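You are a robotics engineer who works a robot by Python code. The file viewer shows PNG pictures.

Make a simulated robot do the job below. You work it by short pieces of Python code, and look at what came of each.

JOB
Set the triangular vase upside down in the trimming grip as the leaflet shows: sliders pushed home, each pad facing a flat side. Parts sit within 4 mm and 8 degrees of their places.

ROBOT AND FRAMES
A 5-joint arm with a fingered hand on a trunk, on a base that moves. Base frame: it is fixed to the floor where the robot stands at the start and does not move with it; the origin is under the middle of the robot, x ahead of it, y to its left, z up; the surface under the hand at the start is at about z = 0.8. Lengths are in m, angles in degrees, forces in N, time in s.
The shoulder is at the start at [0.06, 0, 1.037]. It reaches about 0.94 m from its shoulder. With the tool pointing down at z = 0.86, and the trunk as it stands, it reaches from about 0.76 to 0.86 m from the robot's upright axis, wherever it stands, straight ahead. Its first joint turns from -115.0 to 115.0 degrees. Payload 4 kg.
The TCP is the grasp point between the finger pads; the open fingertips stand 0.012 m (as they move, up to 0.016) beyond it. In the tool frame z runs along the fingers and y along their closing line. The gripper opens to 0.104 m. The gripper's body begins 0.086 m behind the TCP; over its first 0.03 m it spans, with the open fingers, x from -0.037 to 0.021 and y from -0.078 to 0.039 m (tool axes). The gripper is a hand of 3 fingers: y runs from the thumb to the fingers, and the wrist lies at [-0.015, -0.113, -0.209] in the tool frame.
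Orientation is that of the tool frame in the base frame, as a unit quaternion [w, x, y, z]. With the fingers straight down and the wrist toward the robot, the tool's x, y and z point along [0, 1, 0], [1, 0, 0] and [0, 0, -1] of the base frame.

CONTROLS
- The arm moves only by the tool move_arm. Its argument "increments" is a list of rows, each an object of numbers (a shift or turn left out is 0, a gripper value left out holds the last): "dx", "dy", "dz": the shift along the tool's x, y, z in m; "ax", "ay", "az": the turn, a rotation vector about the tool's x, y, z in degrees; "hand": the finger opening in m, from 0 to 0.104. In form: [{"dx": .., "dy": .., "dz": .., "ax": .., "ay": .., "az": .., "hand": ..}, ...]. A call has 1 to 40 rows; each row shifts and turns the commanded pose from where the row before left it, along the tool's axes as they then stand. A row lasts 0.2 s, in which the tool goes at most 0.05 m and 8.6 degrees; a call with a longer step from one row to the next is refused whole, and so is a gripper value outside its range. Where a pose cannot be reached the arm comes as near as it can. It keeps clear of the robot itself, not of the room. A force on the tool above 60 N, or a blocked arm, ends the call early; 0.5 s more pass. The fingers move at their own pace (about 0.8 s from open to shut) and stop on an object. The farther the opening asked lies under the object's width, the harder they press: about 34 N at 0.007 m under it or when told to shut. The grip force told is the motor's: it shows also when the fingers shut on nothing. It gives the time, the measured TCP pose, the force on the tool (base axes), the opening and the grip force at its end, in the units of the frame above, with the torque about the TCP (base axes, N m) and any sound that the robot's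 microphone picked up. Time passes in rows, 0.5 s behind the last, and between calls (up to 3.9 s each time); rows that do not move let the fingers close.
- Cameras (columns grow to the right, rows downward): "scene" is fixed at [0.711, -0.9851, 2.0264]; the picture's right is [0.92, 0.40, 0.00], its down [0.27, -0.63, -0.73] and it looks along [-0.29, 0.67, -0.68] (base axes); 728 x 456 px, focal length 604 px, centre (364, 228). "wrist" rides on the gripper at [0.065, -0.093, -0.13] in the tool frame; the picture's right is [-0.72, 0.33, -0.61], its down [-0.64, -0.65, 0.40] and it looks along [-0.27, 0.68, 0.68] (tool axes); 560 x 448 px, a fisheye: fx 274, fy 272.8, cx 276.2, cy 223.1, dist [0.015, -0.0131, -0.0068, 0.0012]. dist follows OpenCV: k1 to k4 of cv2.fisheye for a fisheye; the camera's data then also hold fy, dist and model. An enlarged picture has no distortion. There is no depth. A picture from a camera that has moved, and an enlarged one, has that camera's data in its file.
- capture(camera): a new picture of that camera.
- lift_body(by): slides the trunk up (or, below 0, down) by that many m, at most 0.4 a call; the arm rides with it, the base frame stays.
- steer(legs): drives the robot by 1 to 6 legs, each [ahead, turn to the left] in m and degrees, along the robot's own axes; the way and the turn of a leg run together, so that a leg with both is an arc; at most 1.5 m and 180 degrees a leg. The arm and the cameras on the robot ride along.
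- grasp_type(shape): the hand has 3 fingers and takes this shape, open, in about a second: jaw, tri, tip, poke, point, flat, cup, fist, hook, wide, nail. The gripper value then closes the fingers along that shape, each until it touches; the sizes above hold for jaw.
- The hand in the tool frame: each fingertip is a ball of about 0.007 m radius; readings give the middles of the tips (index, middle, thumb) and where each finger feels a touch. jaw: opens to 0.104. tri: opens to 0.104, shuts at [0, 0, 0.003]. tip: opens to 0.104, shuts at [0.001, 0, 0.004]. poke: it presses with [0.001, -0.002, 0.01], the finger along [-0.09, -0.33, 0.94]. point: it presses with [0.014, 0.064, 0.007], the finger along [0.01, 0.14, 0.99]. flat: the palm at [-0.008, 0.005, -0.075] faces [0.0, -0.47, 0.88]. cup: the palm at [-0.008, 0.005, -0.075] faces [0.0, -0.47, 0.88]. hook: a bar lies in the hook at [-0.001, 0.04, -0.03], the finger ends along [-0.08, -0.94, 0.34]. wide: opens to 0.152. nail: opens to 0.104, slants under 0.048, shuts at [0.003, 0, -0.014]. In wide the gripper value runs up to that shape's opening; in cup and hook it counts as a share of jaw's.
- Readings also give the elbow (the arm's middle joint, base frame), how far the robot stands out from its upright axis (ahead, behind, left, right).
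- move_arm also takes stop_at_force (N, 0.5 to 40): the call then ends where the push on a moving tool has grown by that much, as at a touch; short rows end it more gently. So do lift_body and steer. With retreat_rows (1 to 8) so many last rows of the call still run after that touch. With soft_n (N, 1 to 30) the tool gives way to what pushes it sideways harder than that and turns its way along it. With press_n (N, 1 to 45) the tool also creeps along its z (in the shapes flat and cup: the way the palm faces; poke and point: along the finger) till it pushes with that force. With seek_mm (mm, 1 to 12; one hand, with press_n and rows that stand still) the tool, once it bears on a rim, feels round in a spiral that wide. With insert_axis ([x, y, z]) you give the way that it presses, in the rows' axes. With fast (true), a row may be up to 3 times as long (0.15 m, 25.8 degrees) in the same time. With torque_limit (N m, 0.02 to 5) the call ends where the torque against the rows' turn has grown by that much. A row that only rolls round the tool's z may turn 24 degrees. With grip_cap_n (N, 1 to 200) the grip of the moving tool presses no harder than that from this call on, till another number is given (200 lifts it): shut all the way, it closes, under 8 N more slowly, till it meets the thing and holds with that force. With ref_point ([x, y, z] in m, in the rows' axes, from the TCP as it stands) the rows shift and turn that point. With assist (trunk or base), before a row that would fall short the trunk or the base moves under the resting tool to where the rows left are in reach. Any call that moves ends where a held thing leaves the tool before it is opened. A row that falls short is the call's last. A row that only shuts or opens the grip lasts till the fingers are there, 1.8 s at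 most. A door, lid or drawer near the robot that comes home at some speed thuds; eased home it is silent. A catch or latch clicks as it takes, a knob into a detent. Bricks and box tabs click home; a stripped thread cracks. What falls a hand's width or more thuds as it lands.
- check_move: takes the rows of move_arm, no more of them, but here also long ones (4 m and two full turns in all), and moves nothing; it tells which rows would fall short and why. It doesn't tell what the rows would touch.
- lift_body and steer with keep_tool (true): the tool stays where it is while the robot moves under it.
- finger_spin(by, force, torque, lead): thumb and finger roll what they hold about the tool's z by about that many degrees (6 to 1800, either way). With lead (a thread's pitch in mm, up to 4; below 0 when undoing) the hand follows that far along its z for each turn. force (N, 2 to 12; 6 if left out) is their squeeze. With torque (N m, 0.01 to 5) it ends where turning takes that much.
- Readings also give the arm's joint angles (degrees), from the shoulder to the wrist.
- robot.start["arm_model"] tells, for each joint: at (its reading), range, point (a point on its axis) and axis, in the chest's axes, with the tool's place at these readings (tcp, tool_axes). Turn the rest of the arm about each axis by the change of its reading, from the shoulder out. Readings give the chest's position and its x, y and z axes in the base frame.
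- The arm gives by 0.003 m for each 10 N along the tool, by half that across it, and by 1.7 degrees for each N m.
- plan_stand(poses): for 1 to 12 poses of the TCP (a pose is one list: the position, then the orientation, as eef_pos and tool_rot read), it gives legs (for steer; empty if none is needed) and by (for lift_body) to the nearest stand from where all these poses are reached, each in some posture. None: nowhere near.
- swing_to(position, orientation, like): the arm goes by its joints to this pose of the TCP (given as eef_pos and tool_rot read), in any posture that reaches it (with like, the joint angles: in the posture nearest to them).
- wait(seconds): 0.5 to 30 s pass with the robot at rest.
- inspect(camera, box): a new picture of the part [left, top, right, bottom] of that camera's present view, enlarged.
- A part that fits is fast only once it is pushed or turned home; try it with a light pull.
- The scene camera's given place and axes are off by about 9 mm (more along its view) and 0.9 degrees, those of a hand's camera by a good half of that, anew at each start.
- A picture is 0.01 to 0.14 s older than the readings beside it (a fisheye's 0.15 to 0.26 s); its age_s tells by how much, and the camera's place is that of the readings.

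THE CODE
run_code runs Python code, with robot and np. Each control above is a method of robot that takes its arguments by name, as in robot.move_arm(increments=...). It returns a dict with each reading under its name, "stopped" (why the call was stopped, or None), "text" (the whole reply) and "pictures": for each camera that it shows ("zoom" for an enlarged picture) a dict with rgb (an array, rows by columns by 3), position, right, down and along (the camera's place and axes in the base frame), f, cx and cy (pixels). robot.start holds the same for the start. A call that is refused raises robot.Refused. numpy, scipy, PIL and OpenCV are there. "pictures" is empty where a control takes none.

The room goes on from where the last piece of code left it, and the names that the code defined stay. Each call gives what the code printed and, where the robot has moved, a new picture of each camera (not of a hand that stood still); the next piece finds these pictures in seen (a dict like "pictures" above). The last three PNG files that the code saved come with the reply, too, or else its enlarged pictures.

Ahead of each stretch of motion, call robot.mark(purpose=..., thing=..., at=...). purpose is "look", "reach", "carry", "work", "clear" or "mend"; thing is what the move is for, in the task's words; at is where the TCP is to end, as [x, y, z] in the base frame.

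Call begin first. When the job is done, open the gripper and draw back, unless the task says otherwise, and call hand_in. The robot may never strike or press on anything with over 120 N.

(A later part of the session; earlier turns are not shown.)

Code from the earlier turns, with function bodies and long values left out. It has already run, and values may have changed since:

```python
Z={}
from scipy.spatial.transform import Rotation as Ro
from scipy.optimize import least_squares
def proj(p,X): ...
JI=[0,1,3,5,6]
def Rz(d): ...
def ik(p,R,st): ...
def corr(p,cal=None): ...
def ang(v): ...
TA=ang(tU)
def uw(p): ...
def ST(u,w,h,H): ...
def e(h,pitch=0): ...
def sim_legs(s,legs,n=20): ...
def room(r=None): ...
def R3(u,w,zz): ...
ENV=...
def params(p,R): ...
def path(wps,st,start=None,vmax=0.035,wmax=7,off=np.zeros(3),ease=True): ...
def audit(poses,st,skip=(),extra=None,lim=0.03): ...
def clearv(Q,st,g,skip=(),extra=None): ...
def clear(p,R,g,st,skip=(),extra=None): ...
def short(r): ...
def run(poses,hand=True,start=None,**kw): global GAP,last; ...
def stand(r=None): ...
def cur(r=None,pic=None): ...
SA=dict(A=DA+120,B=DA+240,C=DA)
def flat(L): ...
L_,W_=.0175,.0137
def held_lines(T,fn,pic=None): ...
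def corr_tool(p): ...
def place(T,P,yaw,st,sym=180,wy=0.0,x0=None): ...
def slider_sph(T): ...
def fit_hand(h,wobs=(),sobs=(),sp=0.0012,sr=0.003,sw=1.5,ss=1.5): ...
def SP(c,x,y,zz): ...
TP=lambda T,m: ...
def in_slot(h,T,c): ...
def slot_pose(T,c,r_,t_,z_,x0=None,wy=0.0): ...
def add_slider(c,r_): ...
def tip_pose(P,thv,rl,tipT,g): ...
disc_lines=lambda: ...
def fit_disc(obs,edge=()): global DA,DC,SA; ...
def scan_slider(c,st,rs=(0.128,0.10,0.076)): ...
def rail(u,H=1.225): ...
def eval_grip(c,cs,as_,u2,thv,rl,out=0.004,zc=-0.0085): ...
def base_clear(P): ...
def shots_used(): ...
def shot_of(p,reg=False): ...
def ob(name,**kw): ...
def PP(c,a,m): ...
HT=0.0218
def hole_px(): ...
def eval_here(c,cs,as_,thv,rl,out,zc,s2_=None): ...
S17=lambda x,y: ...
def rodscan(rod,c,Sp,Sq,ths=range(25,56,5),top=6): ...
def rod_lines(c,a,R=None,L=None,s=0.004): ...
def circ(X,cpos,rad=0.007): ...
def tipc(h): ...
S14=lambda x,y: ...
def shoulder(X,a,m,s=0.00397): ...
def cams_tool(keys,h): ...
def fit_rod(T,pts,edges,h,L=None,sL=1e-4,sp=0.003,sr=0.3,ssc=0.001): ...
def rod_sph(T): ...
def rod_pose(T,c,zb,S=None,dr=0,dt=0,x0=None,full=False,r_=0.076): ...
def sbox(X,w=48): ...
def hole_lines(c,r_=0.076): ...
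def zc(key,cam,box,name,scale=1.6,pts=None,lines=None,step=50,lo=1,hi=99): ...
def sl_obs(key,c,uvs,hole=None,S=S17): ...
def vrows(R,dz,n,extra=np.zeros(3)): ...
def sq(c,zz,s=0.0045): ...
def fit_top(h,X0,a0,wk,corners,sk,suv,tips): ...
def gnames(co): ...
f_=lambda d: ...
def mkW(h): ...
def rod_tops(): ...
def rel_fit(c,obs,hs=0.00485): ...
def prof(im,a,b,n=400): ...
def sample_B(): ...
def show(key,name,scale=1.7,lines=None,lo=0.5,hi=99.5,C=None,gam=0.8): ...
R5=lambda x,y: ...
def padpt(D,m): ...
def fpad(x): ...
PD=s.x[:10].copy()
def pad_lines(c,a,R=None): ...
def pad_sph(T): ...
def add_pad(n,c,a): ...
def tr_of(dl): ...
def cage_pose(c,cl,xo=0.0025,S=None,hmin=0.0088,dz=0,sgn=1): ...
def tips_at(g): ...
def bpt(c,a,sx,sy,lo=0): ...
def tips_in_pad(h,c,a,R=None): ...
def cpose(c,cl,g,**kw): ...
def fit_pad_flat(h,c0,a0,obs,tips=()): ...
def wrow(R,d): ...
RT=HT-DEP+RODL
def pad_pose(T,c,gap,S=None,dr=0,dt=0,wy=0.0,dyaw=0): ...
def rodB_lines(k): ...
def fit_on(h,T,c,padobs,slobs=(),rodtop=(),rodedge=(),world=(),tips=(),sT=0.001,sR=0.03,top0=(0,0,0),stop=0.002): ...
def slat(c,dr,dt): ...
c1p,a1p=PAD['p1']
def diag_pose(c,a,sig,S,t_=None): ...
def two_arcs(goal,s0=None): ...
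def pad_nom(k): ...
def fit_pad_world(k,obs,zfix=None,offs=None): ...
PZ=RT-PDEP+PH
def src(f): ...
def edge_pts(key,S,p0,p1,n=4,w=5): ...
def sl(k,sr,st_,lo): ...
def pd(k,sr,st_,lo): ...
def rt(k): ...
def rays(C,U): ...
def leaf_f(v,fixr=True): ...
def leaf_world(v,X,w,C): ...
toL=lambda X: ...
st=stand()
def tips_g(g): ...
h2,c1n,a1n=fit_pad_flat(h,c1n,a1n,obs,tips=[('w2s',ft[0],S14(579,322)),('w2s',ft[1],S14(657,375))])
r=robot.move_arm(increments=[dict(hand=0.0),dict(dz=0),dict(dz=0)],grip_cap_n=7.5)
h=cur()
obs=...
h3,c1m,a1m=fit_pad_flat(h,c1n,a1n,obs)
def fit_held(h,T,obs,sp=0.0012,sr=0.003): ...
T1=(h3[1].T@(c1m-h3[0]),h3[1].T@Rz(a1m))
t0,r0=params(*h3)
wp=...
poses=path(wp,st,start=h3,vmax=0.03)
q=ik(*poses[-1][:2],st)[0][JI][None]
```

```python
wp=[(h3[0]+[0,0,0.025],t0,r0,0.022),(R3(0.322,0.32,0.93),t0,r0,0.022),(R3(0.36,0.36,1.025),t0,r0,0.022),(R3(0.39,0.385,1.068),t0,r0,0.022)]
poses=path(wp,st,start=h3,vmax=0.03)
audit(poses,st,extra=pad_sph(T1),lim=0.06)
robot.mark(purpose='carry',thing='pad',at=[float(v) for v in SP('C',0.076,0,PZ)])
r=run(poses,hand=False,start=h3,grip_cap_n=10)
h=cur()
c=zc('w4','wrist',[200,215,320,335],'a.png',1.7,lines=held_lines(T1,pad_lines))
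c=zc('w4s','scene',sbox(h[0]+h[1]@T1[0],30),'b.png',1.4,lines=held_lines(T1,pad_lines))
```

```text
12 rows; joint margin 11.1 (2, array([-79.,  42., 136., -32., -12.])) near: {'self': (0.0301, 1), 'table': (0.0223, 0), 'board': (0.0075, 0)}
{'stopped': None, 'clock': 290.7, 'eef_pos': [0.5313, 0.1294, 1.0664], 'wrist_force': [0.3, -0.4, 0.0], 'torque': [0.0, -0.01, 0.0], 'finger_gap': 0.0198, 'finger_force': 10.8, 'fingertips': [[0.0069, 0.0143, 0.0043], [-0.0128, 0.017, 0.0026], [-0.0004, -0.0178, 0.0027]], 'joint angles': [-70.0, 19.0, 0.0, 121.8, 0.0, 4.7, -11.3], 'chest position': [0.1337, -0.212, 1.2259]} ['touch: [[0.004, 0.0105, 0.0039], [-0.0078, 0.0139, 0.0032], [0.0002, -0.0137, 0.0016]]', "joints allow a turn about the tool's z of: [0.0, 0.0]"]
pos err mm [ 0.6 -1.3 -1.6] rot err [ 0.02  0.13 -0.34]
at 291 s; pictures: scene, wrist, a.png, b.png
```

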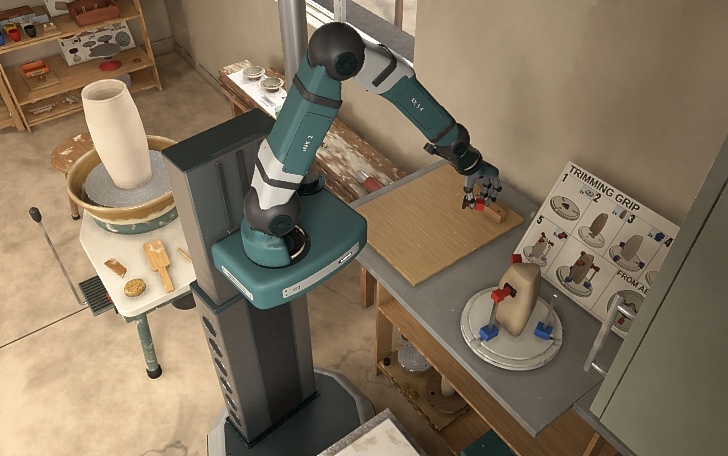

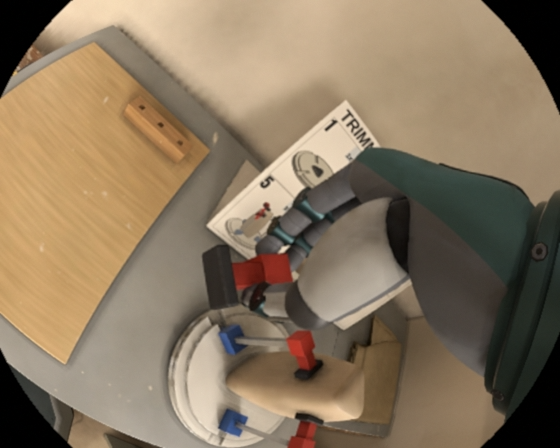

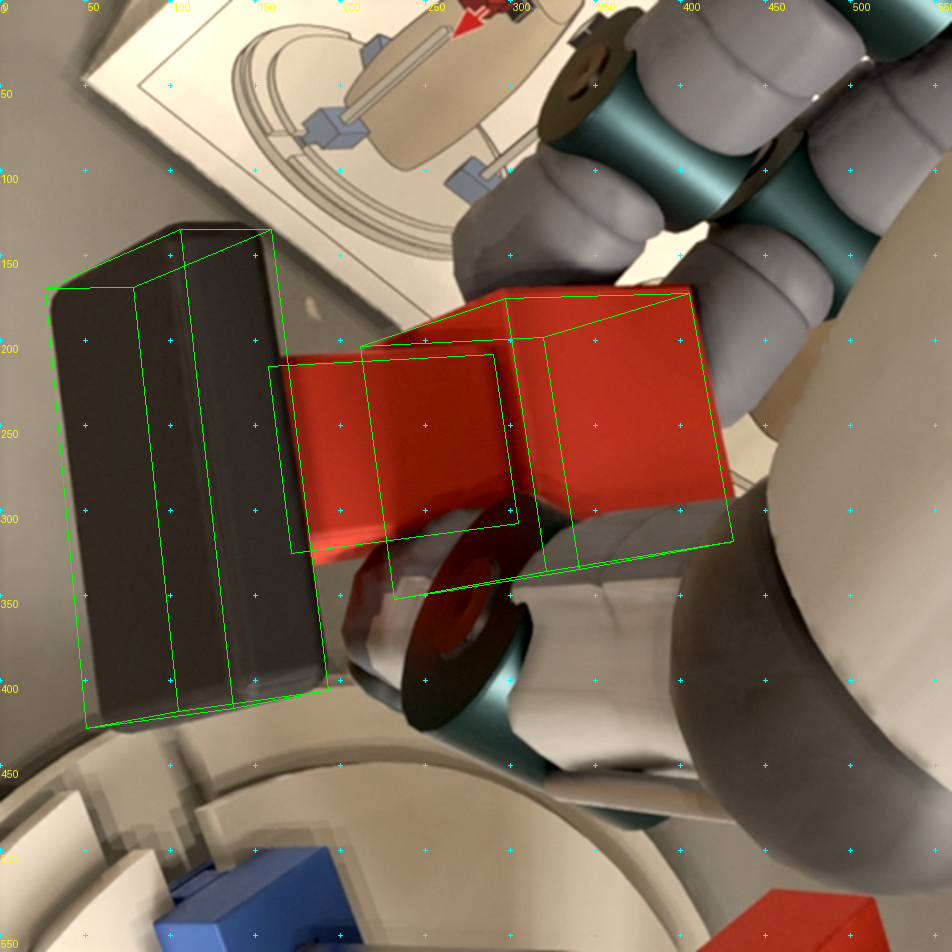

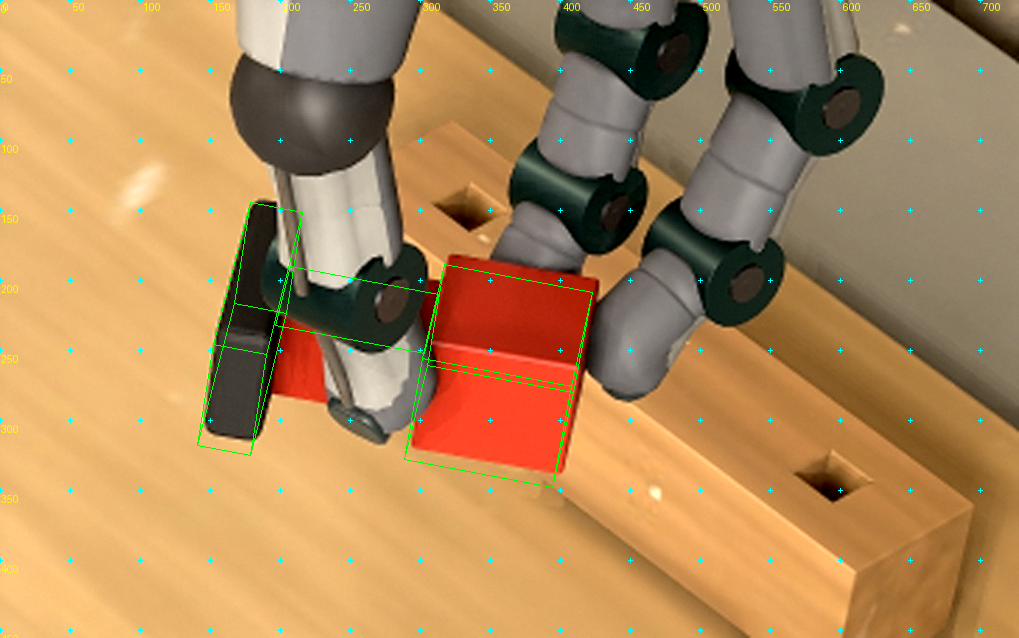

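```python
obs=[('w4',S17,[(('b',1,-1,0),(503,287)),(('b',-1,-1,0),(693,285)),(('b',1,-1,1),(357,350)),(('p',1,1,1),(103,737)),(('p',1,-1,1),(47,293)),(('p',-1,-1,0),(256,221)),(('p',-1,1,0),(326,686))]),
('w4s',S14,[(('b',1,-1,0),(449,254)),(('b',-1,-1,0),(599,279)),(('b',-1,1,0),(580,368)),(('b',1,1,0),(431,342)),(('b',1,1,1),(411,447)),(('b',-1,1,1),(562,473)),(('p',1,1,1),(203,433)),(('p',-1,1,1),(257,442)),(('p',1,-1,0),(252,197)),(('p',1,1,0),(220,329))])]
h4,T1c=fit_held(h,T1,obs,sp=0.002)
show('w4s','b.png',1.4,lines=pad_lines(h4[0]+h4[1]@T1c[0],0,h4[1]@T1c[1]))
for legs in ([(0.09,0)],[(0.11,0)],[(0.125,0)],[(0.122,-8)],[(0.125,-20)]):
    P_=sim_legs(room(),legs);S2=ST(*P_[-1],st[3]);o=pad_pose(T1c,'C',-0.01,S2);print(legs,P_[-1].round(3),o[2].round(1),'yawerr',round(o[3],1),f_(clear(o[0],o[1],0.028,S2,skip=('rodC',))[0]))
c=zc('vAB','wrist',[270,320,390,440],'a.png',1.7,lines=pad_nom('A')+pad_nom('B'))
```

```text
res [-0.  1. -0. -1.  2. -0. -7. -0. -6.  1.  2.  1.  2. -1.  1. -1. -0.  0. -0. -0. -2. -1.  0. -0. -1.  0.  1.  0. -0.  1.  2.  0. -1.  1.] hand [1.  0.2 0.4] in hand [ 1.1 -0.9 -2.5] [ 1.6 -2.6 -0.1] room dir -141.8 tilt [-0.6  2.9]
[(0.09, 0)] [ 0.314 -0.102  6.782] [35.8 -6.8] yawerr -9.2 {'vase': 0.013}
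[(0.11, 0)] [ 0.334 -0.1    6.782] [35.8 -6.8] yawerr -7.5 {'vase': 0.013}
[(0.125, 0)] [ 0.349 -0.098  6.782] [35.8 -6.8] yawerr -6.2 {'vase': 0.013}
[(0.122, -8)] [ 0.347 -0.107 -1.218] [35.8 -6.8] yawerr -5.6 {'vase': 0.014}
[(0.125, -20)] [  0.349  -0.12  -13.218] [35.8 -6.8] yawerr -4.3 {'vase': 0.014}
at 291 s; pictures: b.png, a.png
```

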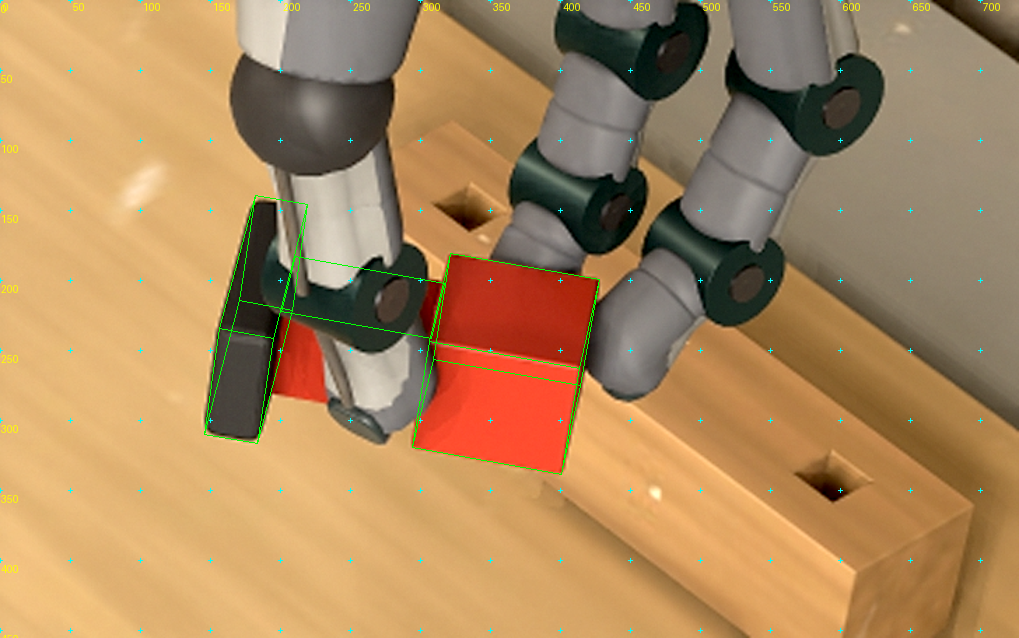

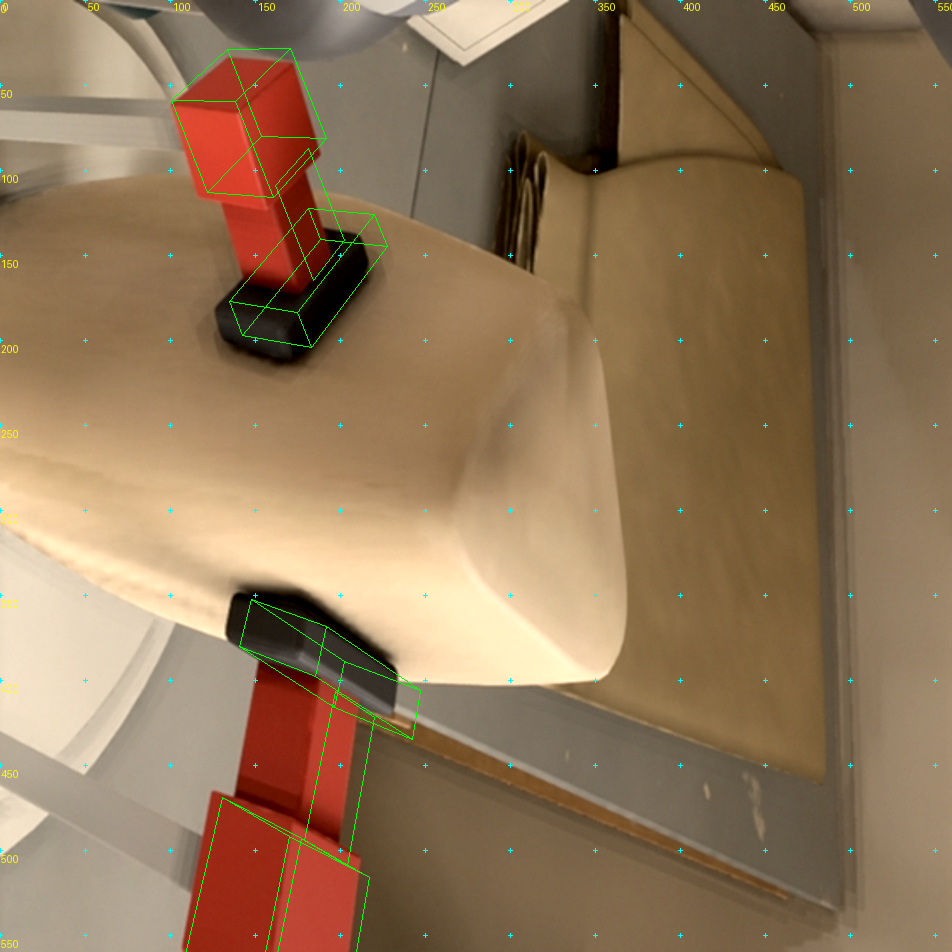

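```python
legs=[(0.122,-13)]
q=ik(*cur(),st)[0][JI][None]
for s_ in sim_legs(room(),legs,5):
    d,pp,_=clearv(q,ST(*s_,st[3]),0.022,(),pad_sph(T1c));print(uw(pp[0]),{k:round(float(v[0]),3) for k,v in d.items() if v[0]<0.1})
P_=sim_legs(room(),legs);print(P_[-1],base_clear(P_))
S2=ST(*P_[-1],st[3])
for wy in (0,0.3,0.5,0.7):
    o=pad_pose(T1c,'C',-0.01,S2,wy=wy,dyaw=-1.5);print(wy,o[2].round(1),'yawerr',round(o[3],1),'tilt',round(o[4],1),f_(clear(o[0],o[1],0.028,S2,skip=('rodC',))[0]))
assert min(float(v) for v in base_clear(P_).values())>0.02
r=robot.steer(legs=[list(l) for l in legs]);last=r;short(r);st=stand();print(room(),uw(cur()[0]))
```

```text
[0.392 0.384] {}
[0.438 0.379] {'padA': 0.091}
[0.485 0.371] {'vase': 0.07, 'rodA': 0.084, 'padA': 0.072}
[0.531 0.361] {'vase': 0.038, 'rodA': 0.079, 'padB': 0.081, 'padA': 0.068}
[0.576 0.349] {'vase': 0.034, 'rodA': 0.091, 'rodB': 0.09, 'padB': 0.07, 'padA': 0.07}
[0.621 0.335] {'vase': 0.034, 'rodC': 0.089, 'rodB': 0.082, 'padB': 0.068, 'padA': 0.083}
[ 0.3467 -0.1124 -6.2175] {'shelf': np.float64(0.089), 'counter': np.float64(0.027), 'wleg': np.float64(0.339), 'wtable': np.float64(0.35), 'table': np.float64(0.145), 'ctop': np.float64(0.138)}
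0 [35.8 -6.8] yawerr -3.6 tilt 0.0 {'vase': 0.014}
0.3 [35.8 -7.4] yawerr -3.0 tilt 0.4 {'vase': 0.014}
0.5 [35.8 -8.2] yawerr -2.3 tilt 0.9 {'vase': 0.014}
0.7 [35.8 -8.9] yawerr -1.7 tilt 1.3 {'vase': 0.014}
{'stopped': None, 'clock': 292.4, 'eef_pos': [0.7004, -0.0258, 1.0679], 'wrist_force': [-0.1, 0.3, -0.2], 'torque': [-0.02, 0.0, -0.01], 'finger_gap': 0.0198, 'finger_force': 10.2, 'fingertips': [[0.0069, 0.0143, 0.0043], [-0.0128, 0.017, 0.0026], [-0.0004, -0.0178, 0.0027]], 'joint angles': [-70.0, 19.0, 0.0, 121.8, 0.0, 4.7, -11.4], 'chest position': [0.2369, -0.2715, 1.2258]} ['touch: [[0.004, 0.011, 0.0036], [-0.0082, 0.0143, 0.0028], [-0.0004, -0.014, 0.0009]]']
(np.float64(0.344), np.float64(-0.111), np.float64(-5.955400465523727)) [0.616 0.337]
at 292 s; pictures: scene, wrist
```

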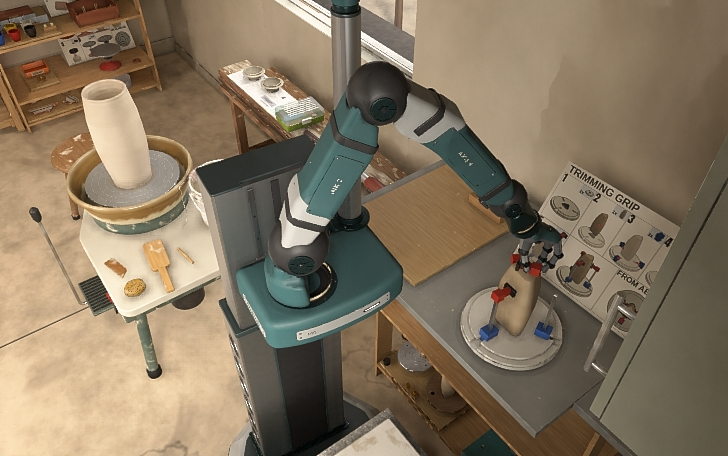

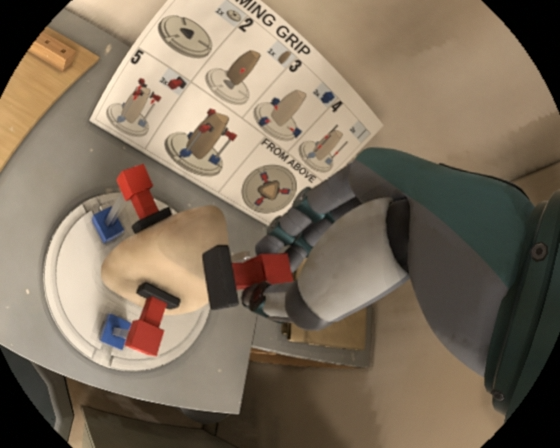

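```python
h=cur()
c=zc('w5','wrist',[200,215,320,335],'a.png',1.7,lines=held_lines(T1c,pad_lines))
c=zc('w5s','scene',sbox(h[0]+h[1]@T1[0],30),'b.png',1.4,lines=held_lines(T1c,pad_lines))
c=zc('topC2','scene',sbox(SP('C',0.076,0,RT),22),'c.png',1.4,lines=rod_lines(SP('C',0.076,0,RT),SA['C']))
c=zc('vA','wrist',[85,155,185,255],'d.png',1.7)
c=zc('vB','wrist',[90,270,190,370],'e.png',1.7)
c=zc('w5','wrist',[200,215,320,335],'a.png',1.7,lines=held_lines(T1c,pad_lines))
show('w5s','b.png',1.4,lines=held_lines(T1c,pad_lines));show('topC2','c.png',1.4,lines=rod_lines(SP('C',0.076,0,RT),SA['C']))
```

```text
at 292 s; pictures: a.png, b.png, c.png
```

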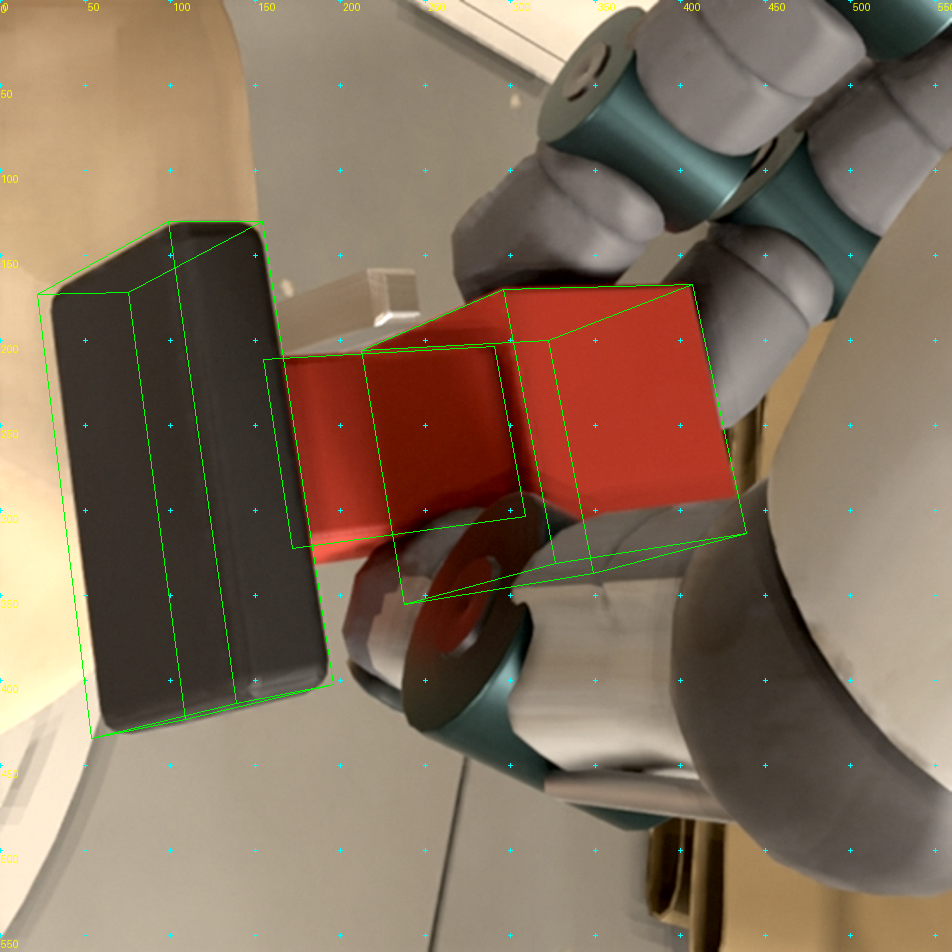

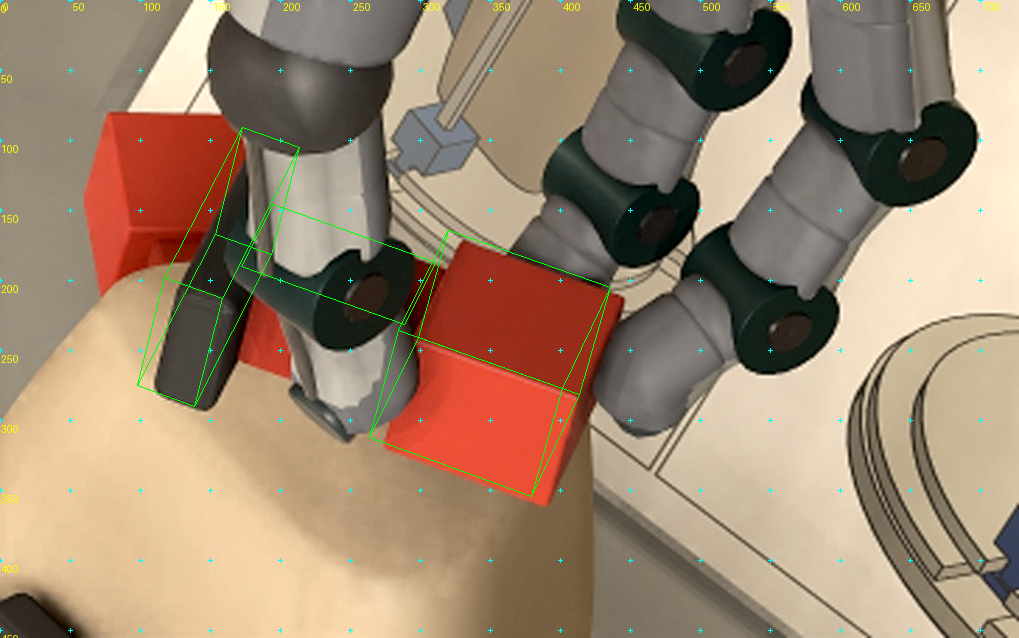

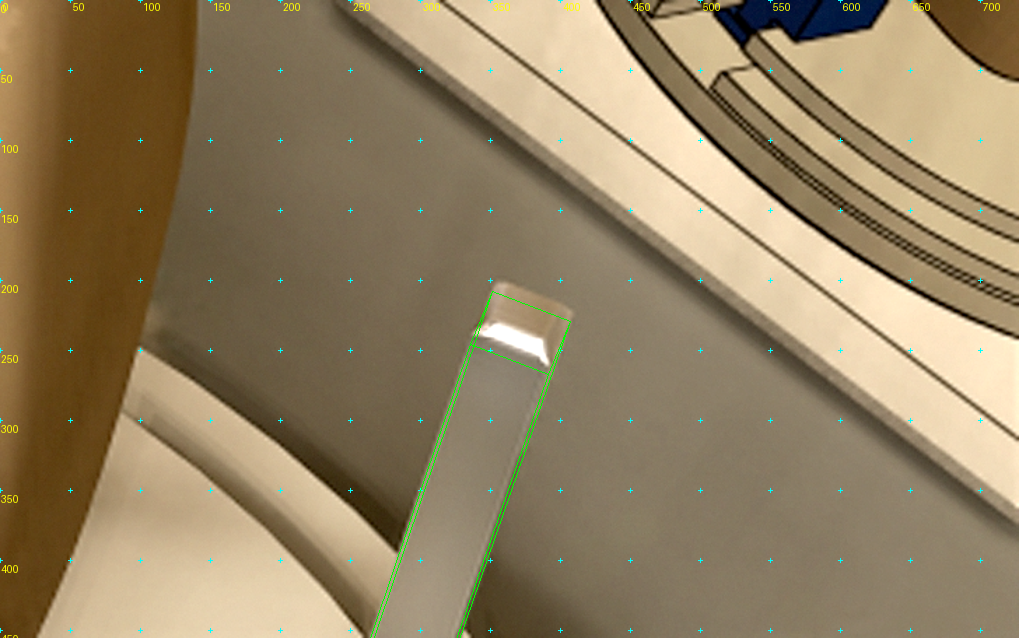

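```python
c=zc('topCw','wrist',[228,235,268,275],'a.png',1.7)
show('vA','d.png',1.7,gam=0.7);show('vB','e.png',1.7,gam=0.7)
```

```text
at 292 s; pictures: a.png, d.png, e.png
```

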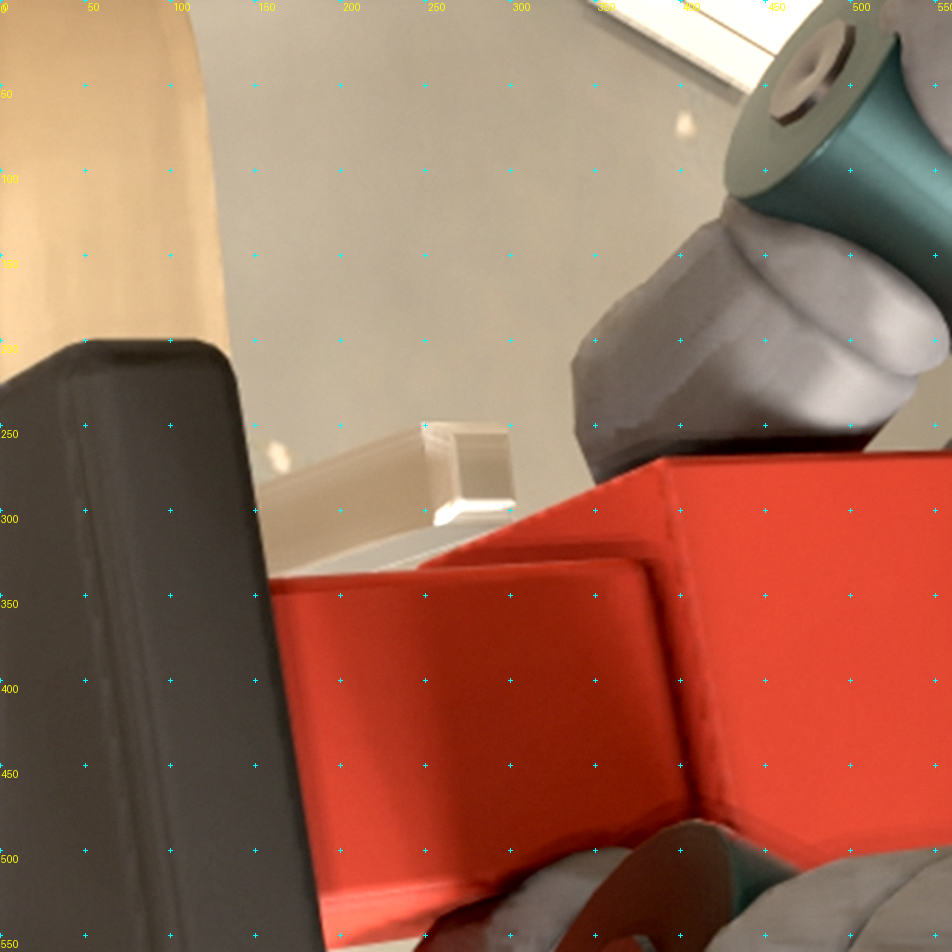

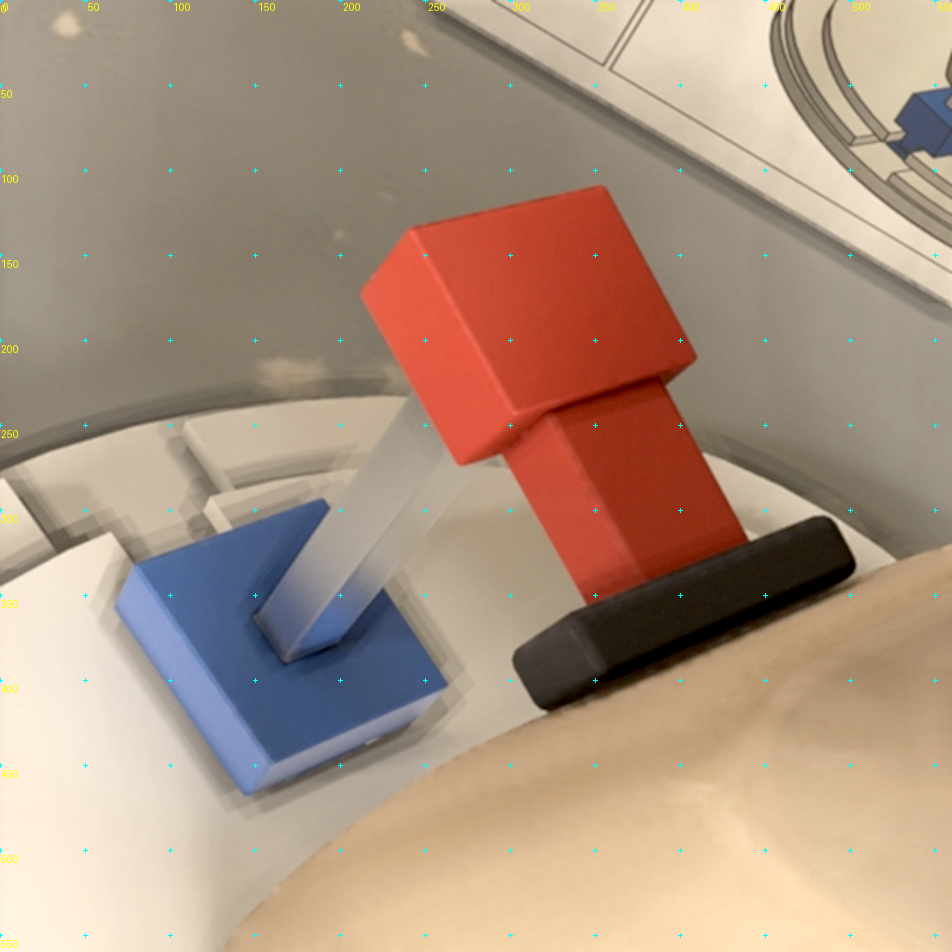

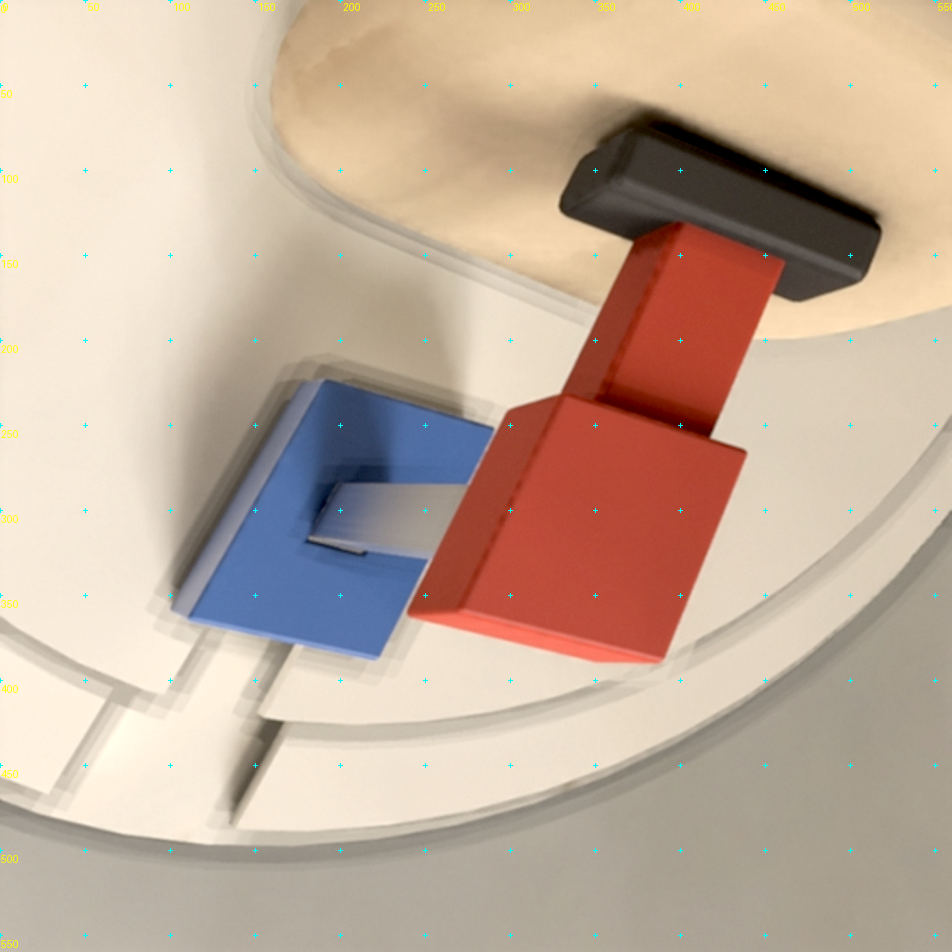

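```python
slw=[('vA',SP('A',0.076+m[0]*L_,m[1]*W_,HT),S17(*u)) for m,u in [((1,1),(136,565)),((1,-1),(323,498)),((-1,-1),(447,684)),((-1,1),(273,763))]]+[('vB',SP('B',0.076+m[0]*L_,m[1]*W_,HT),S17(*u)) for m,u in [((-1,-1),(327,380)),((-1,1),(496,428)),((1,1),(379,656)),((1,-1),(191,617))]]
padobs=[('w5',S17,[(('b',1,-1,0),(503,287)),(('b',-1,-1,0),(693,284)),(('b',1,-1,1),(357,351)),(('p',1,1,1),(103,737)),(('p',-1,1,0),(330,686))]),
('w5s',S14,[(('b',1,-1,0),(464,240)),(('b',-1,-1,0),(624,298)),(('b',-1,1,0),(577,398)),(('b',1,1,0),(418,340)),(('b',1,1,1),(385,446)),(('b',-1,1,1),(545,507)),(('p',1,1,1),(152,396)),(('p',-1,1,1),(210,416))])]
topC=[('topCw',S17,[((-1,1),(421,422)),((-1,-1),(433,527)),((1,-1),(518,521)),((1,1),(508,424))]),('topC2',S14,[((-1,-1),(471,335)),((1,-1),(549,366)),((1,1),(574,310)),((-1,1),(497,280))])]
h6,T1d,off,top=fit_on(h,T1c,'C',padobs,(),topC,(),world=slw)
_=fit_on(h,T1c,'C',padobs,(),topC,())
c=zc('pBs','scene',sbox(SP('B',0.062,0,RT+0.0),22),'b.png',1.4,lines=pad_nom('B'))
for wy in (0,0.3,0.5,0.7):
    o=pad_pose(T1d,'C',0.015,wy=wy,dyaw=top[2]);print(wy,o[2].round(1),'yawerr',round(o[3],1),'tilt',round(o[4],1),f_(clear(o[0],o[1],0.022,st,skip=('rodC',))[0]))
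```

```text
res [-0.  2. -1.  0.  3.  0. -4.  0.  2. -1. -2.  0.  0. -1.  1.  0. -3.  0. -1.  1.  1. -1.  1. -1.  0. -0.  1. -1.  1. -2. -1.  1. -2. -1.  1.  0. -0. -0. -1.
  3. -1.  2.  0.  1.  1.  0.  1.  0.  0.  0.  1.  1.  0.  2. -2.  2. -1.  0.]
hand [ 0.2  1.9 -2.4] in hand [-0.4  0.6  0.9] [ 0.1  0.1 -0.2] rod top [-0.1  2.2] yaw -1.3 slider [0. 0.]
hole - rod top: r,t,z mm, yaw, tilt r,t [-55.  -30.3  76.2   1.6  -0.6   3.2] sd [0.2 0.4 0.4 1.1 0.4 0.5]
res [-0.  2. -1. -0.  3. -0. -5.  0.  2. -1. -2.  0.  0. -0.  1.  1. -3.  0. -1.  1.  1. -1.  1. -1.  0. -0.  1.  0.  1. -1. -1.  2. -2. -1.  1. -1.  0. -1. -1.
  2. -1.  1.]
hand [ 0.5  2.  -2.9] in hand [-0.2  0.4  0.4] [ 0.1 -0.1 -0.2] rod top [-0.1  2.4] yaw -1.3 slider [0. 0.]
hole - rod top: r,t,z mm, yaw, tilt r,t [-54.9 -30.5  76.1   1.4  -0.7   3.1] sd [0.2 0.4 0.4 1.  0.4 0.5]
0 [35.9 -6.9] yawerr -3.8 tilt 0.0 {'vase': 0.02}
0.3 [35.9 -7.6] yawerr -3.1 tilt 0.4 {'vase': 0.02}
0.5 [35.9 -8.4] yawerr -2.4 tilt 0.9 {'vase': 0.021}
0.7 [35.9 -9.1] yawerr -1.8 tilt 1.3 {'vase': 0.021}
at 292 s; pictures: b.png
```

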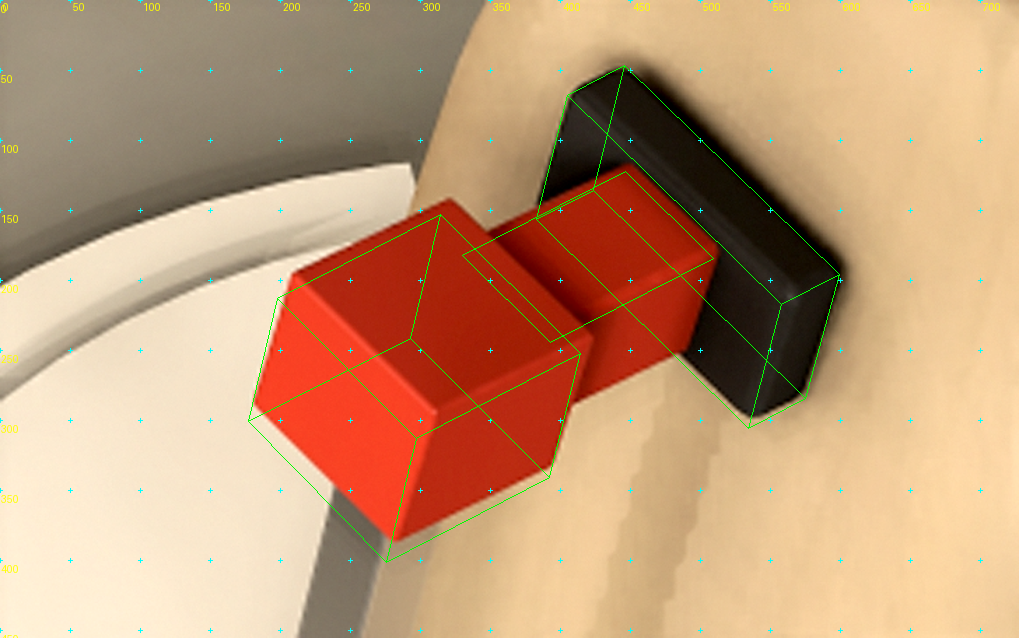

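```python
o=pad_pose(T1d,'C',0.013,dr=top[0],dt=top[1],wy=0.5,dyaw=top[2]);hovC=o
GAP=0.022;er=e(SA['C'])
wp=[(o[0]-0.015*er-0.008*e(SA['C']+90)+[0,0,0.058],*o[2],0.022),(o[0]+0.007*er+[0,0,0.036],*o[2],0.022),(o[0]+0.004*er+[0,0,0.014],*o[2],0.022),(o[0],*o[2],0.022)]
poses=path(wp,st,start=h6,vmax=0.02)
audit(poses,st,extra=pad_sph(T1d),lim=0.08)
for q in poses: print(((q[0]-o[0])@Rz(SA['C'])*1000).round(0),f_(clear(*q,st,extra=pad_sph(T1d))[0]))
```

```text
8 rows; joint margin 26.6 (0, array([-70.,  20., 120.,   5., -11.])) near: {'vase': (0.0054, 7), 'rodC': (0.0133, 7), 'padB': (0.0479, 7), 'padA': (0.0483, 7)}
[-50. -26.  63.] {}
[-37. -19.  62.] {}
[-21. -11.  59.] {'vase': 0.029}
[-5. -4. 53.] {'vase': 0.024}
[ 7. -0. 39.] {'vase': 0.021}
[ 5.  0. 20.] {'vase': 0.015}
[ 2. -0.  6.] {'vase': 0.009, 'rodC': 0.019}
[ 0. -0.  0.] {'vase': 0.005, 'rodC': 0.013}
at 292 s; pictures: none, as the robot has not moved
```

```python
r=run(poses+[poses[-1]]*2,hand=False,start=h6)
h=cur()
c=zc('w6','wrist',[190,205,330,345],'a.png',1.7,lines=held_lines(T1d,pad_lines)+rod_lines(SP('C',0.076,0.002,RT),SA['C']))
c=zc('w6s','scene',sbox(SP('C',0.068,0,RT+0.012),24),'b.png',1.4)
```

```text
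{'stopped': None, 'clock': 294.5, 'eef_pos': [0.7569, -0.0024, 1.0028], 'wrist_force': [-0.1, 0.4, -0.3], 'torque': [0.0, -0.02, -0.02], 'finger_gap': 0.0201, 'finger_force': 10.5, 'fingertips': [[0.0069, 0.0143, 0.0043], [-0.0109, 0.0171, 0.0026], [-0.0004, -0.0178, 0.0027]], 'joint angles': [-68.6, 34.0, 0.0, 111.2, 0.0, -1.3, -7.9], 'chest position': [0.2373, -0.2718, 1.2258]} ['mean force: [0.04, -0.06, 0.04]', 'touch: [[0.0045, 0.0108, 0.0045], [-0.0072, 0.014, 0.0029], [-0.0001, -0.0144, 0.0017]]', "joints allow a turn about the tool's z of: [0.0, 0.0]"]
pos err mm [-1.  -2.4  0.6] rot err [ 0.34  0.03 -0.52]
at 295 s; pictures: scene, wrist, a.png, b.png
```

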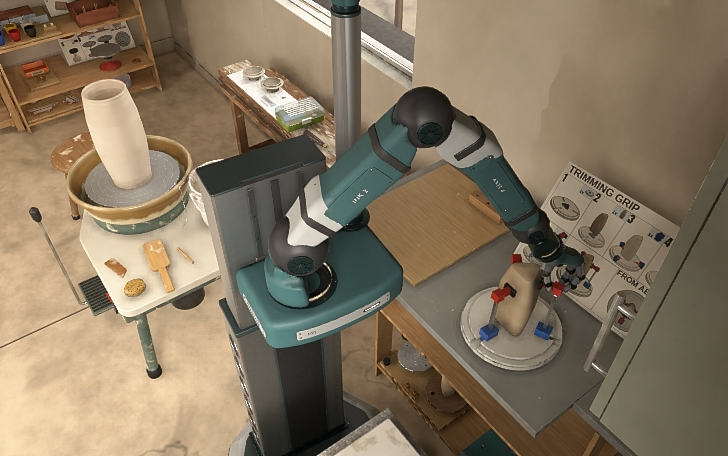

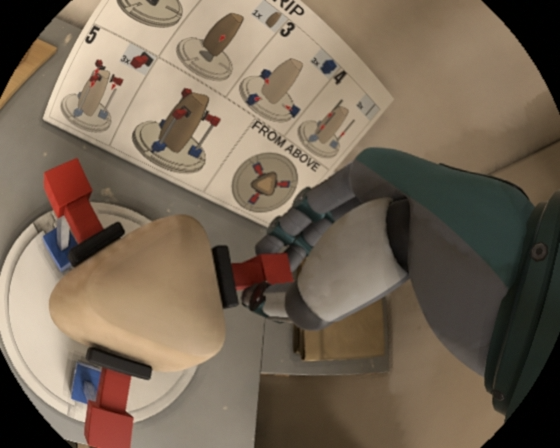

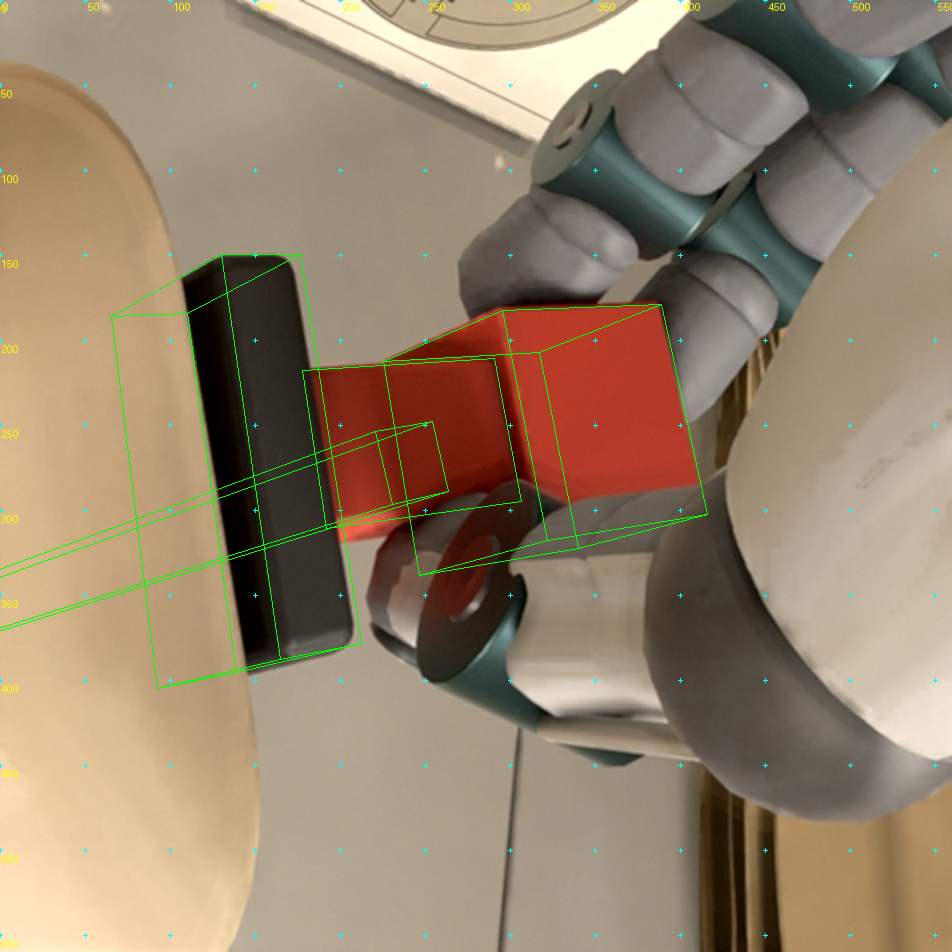

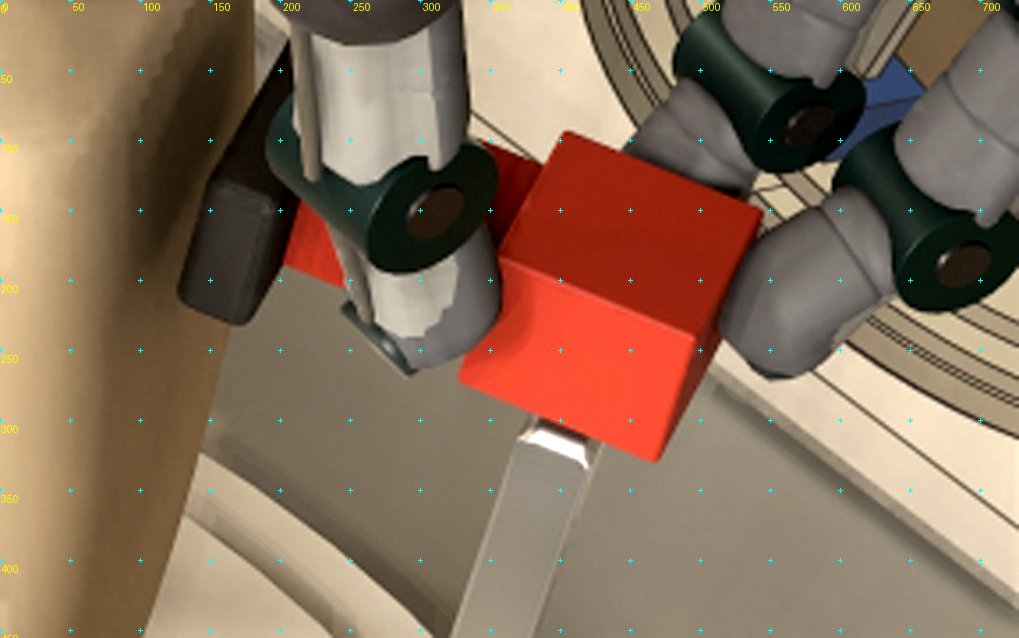

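```python
c=zc('vA2','wrist',[30,155,150,275],'a.png',1.7);show('vA2','a.png',1.7,gam=0.7)
c=zc('vB2','wrist',[55,335,168,448],'b.png',1.7);show('vB2','b.png',1.7,gam=0.7)
```

```text
at 295 s; pictures: a.png, b.png
```

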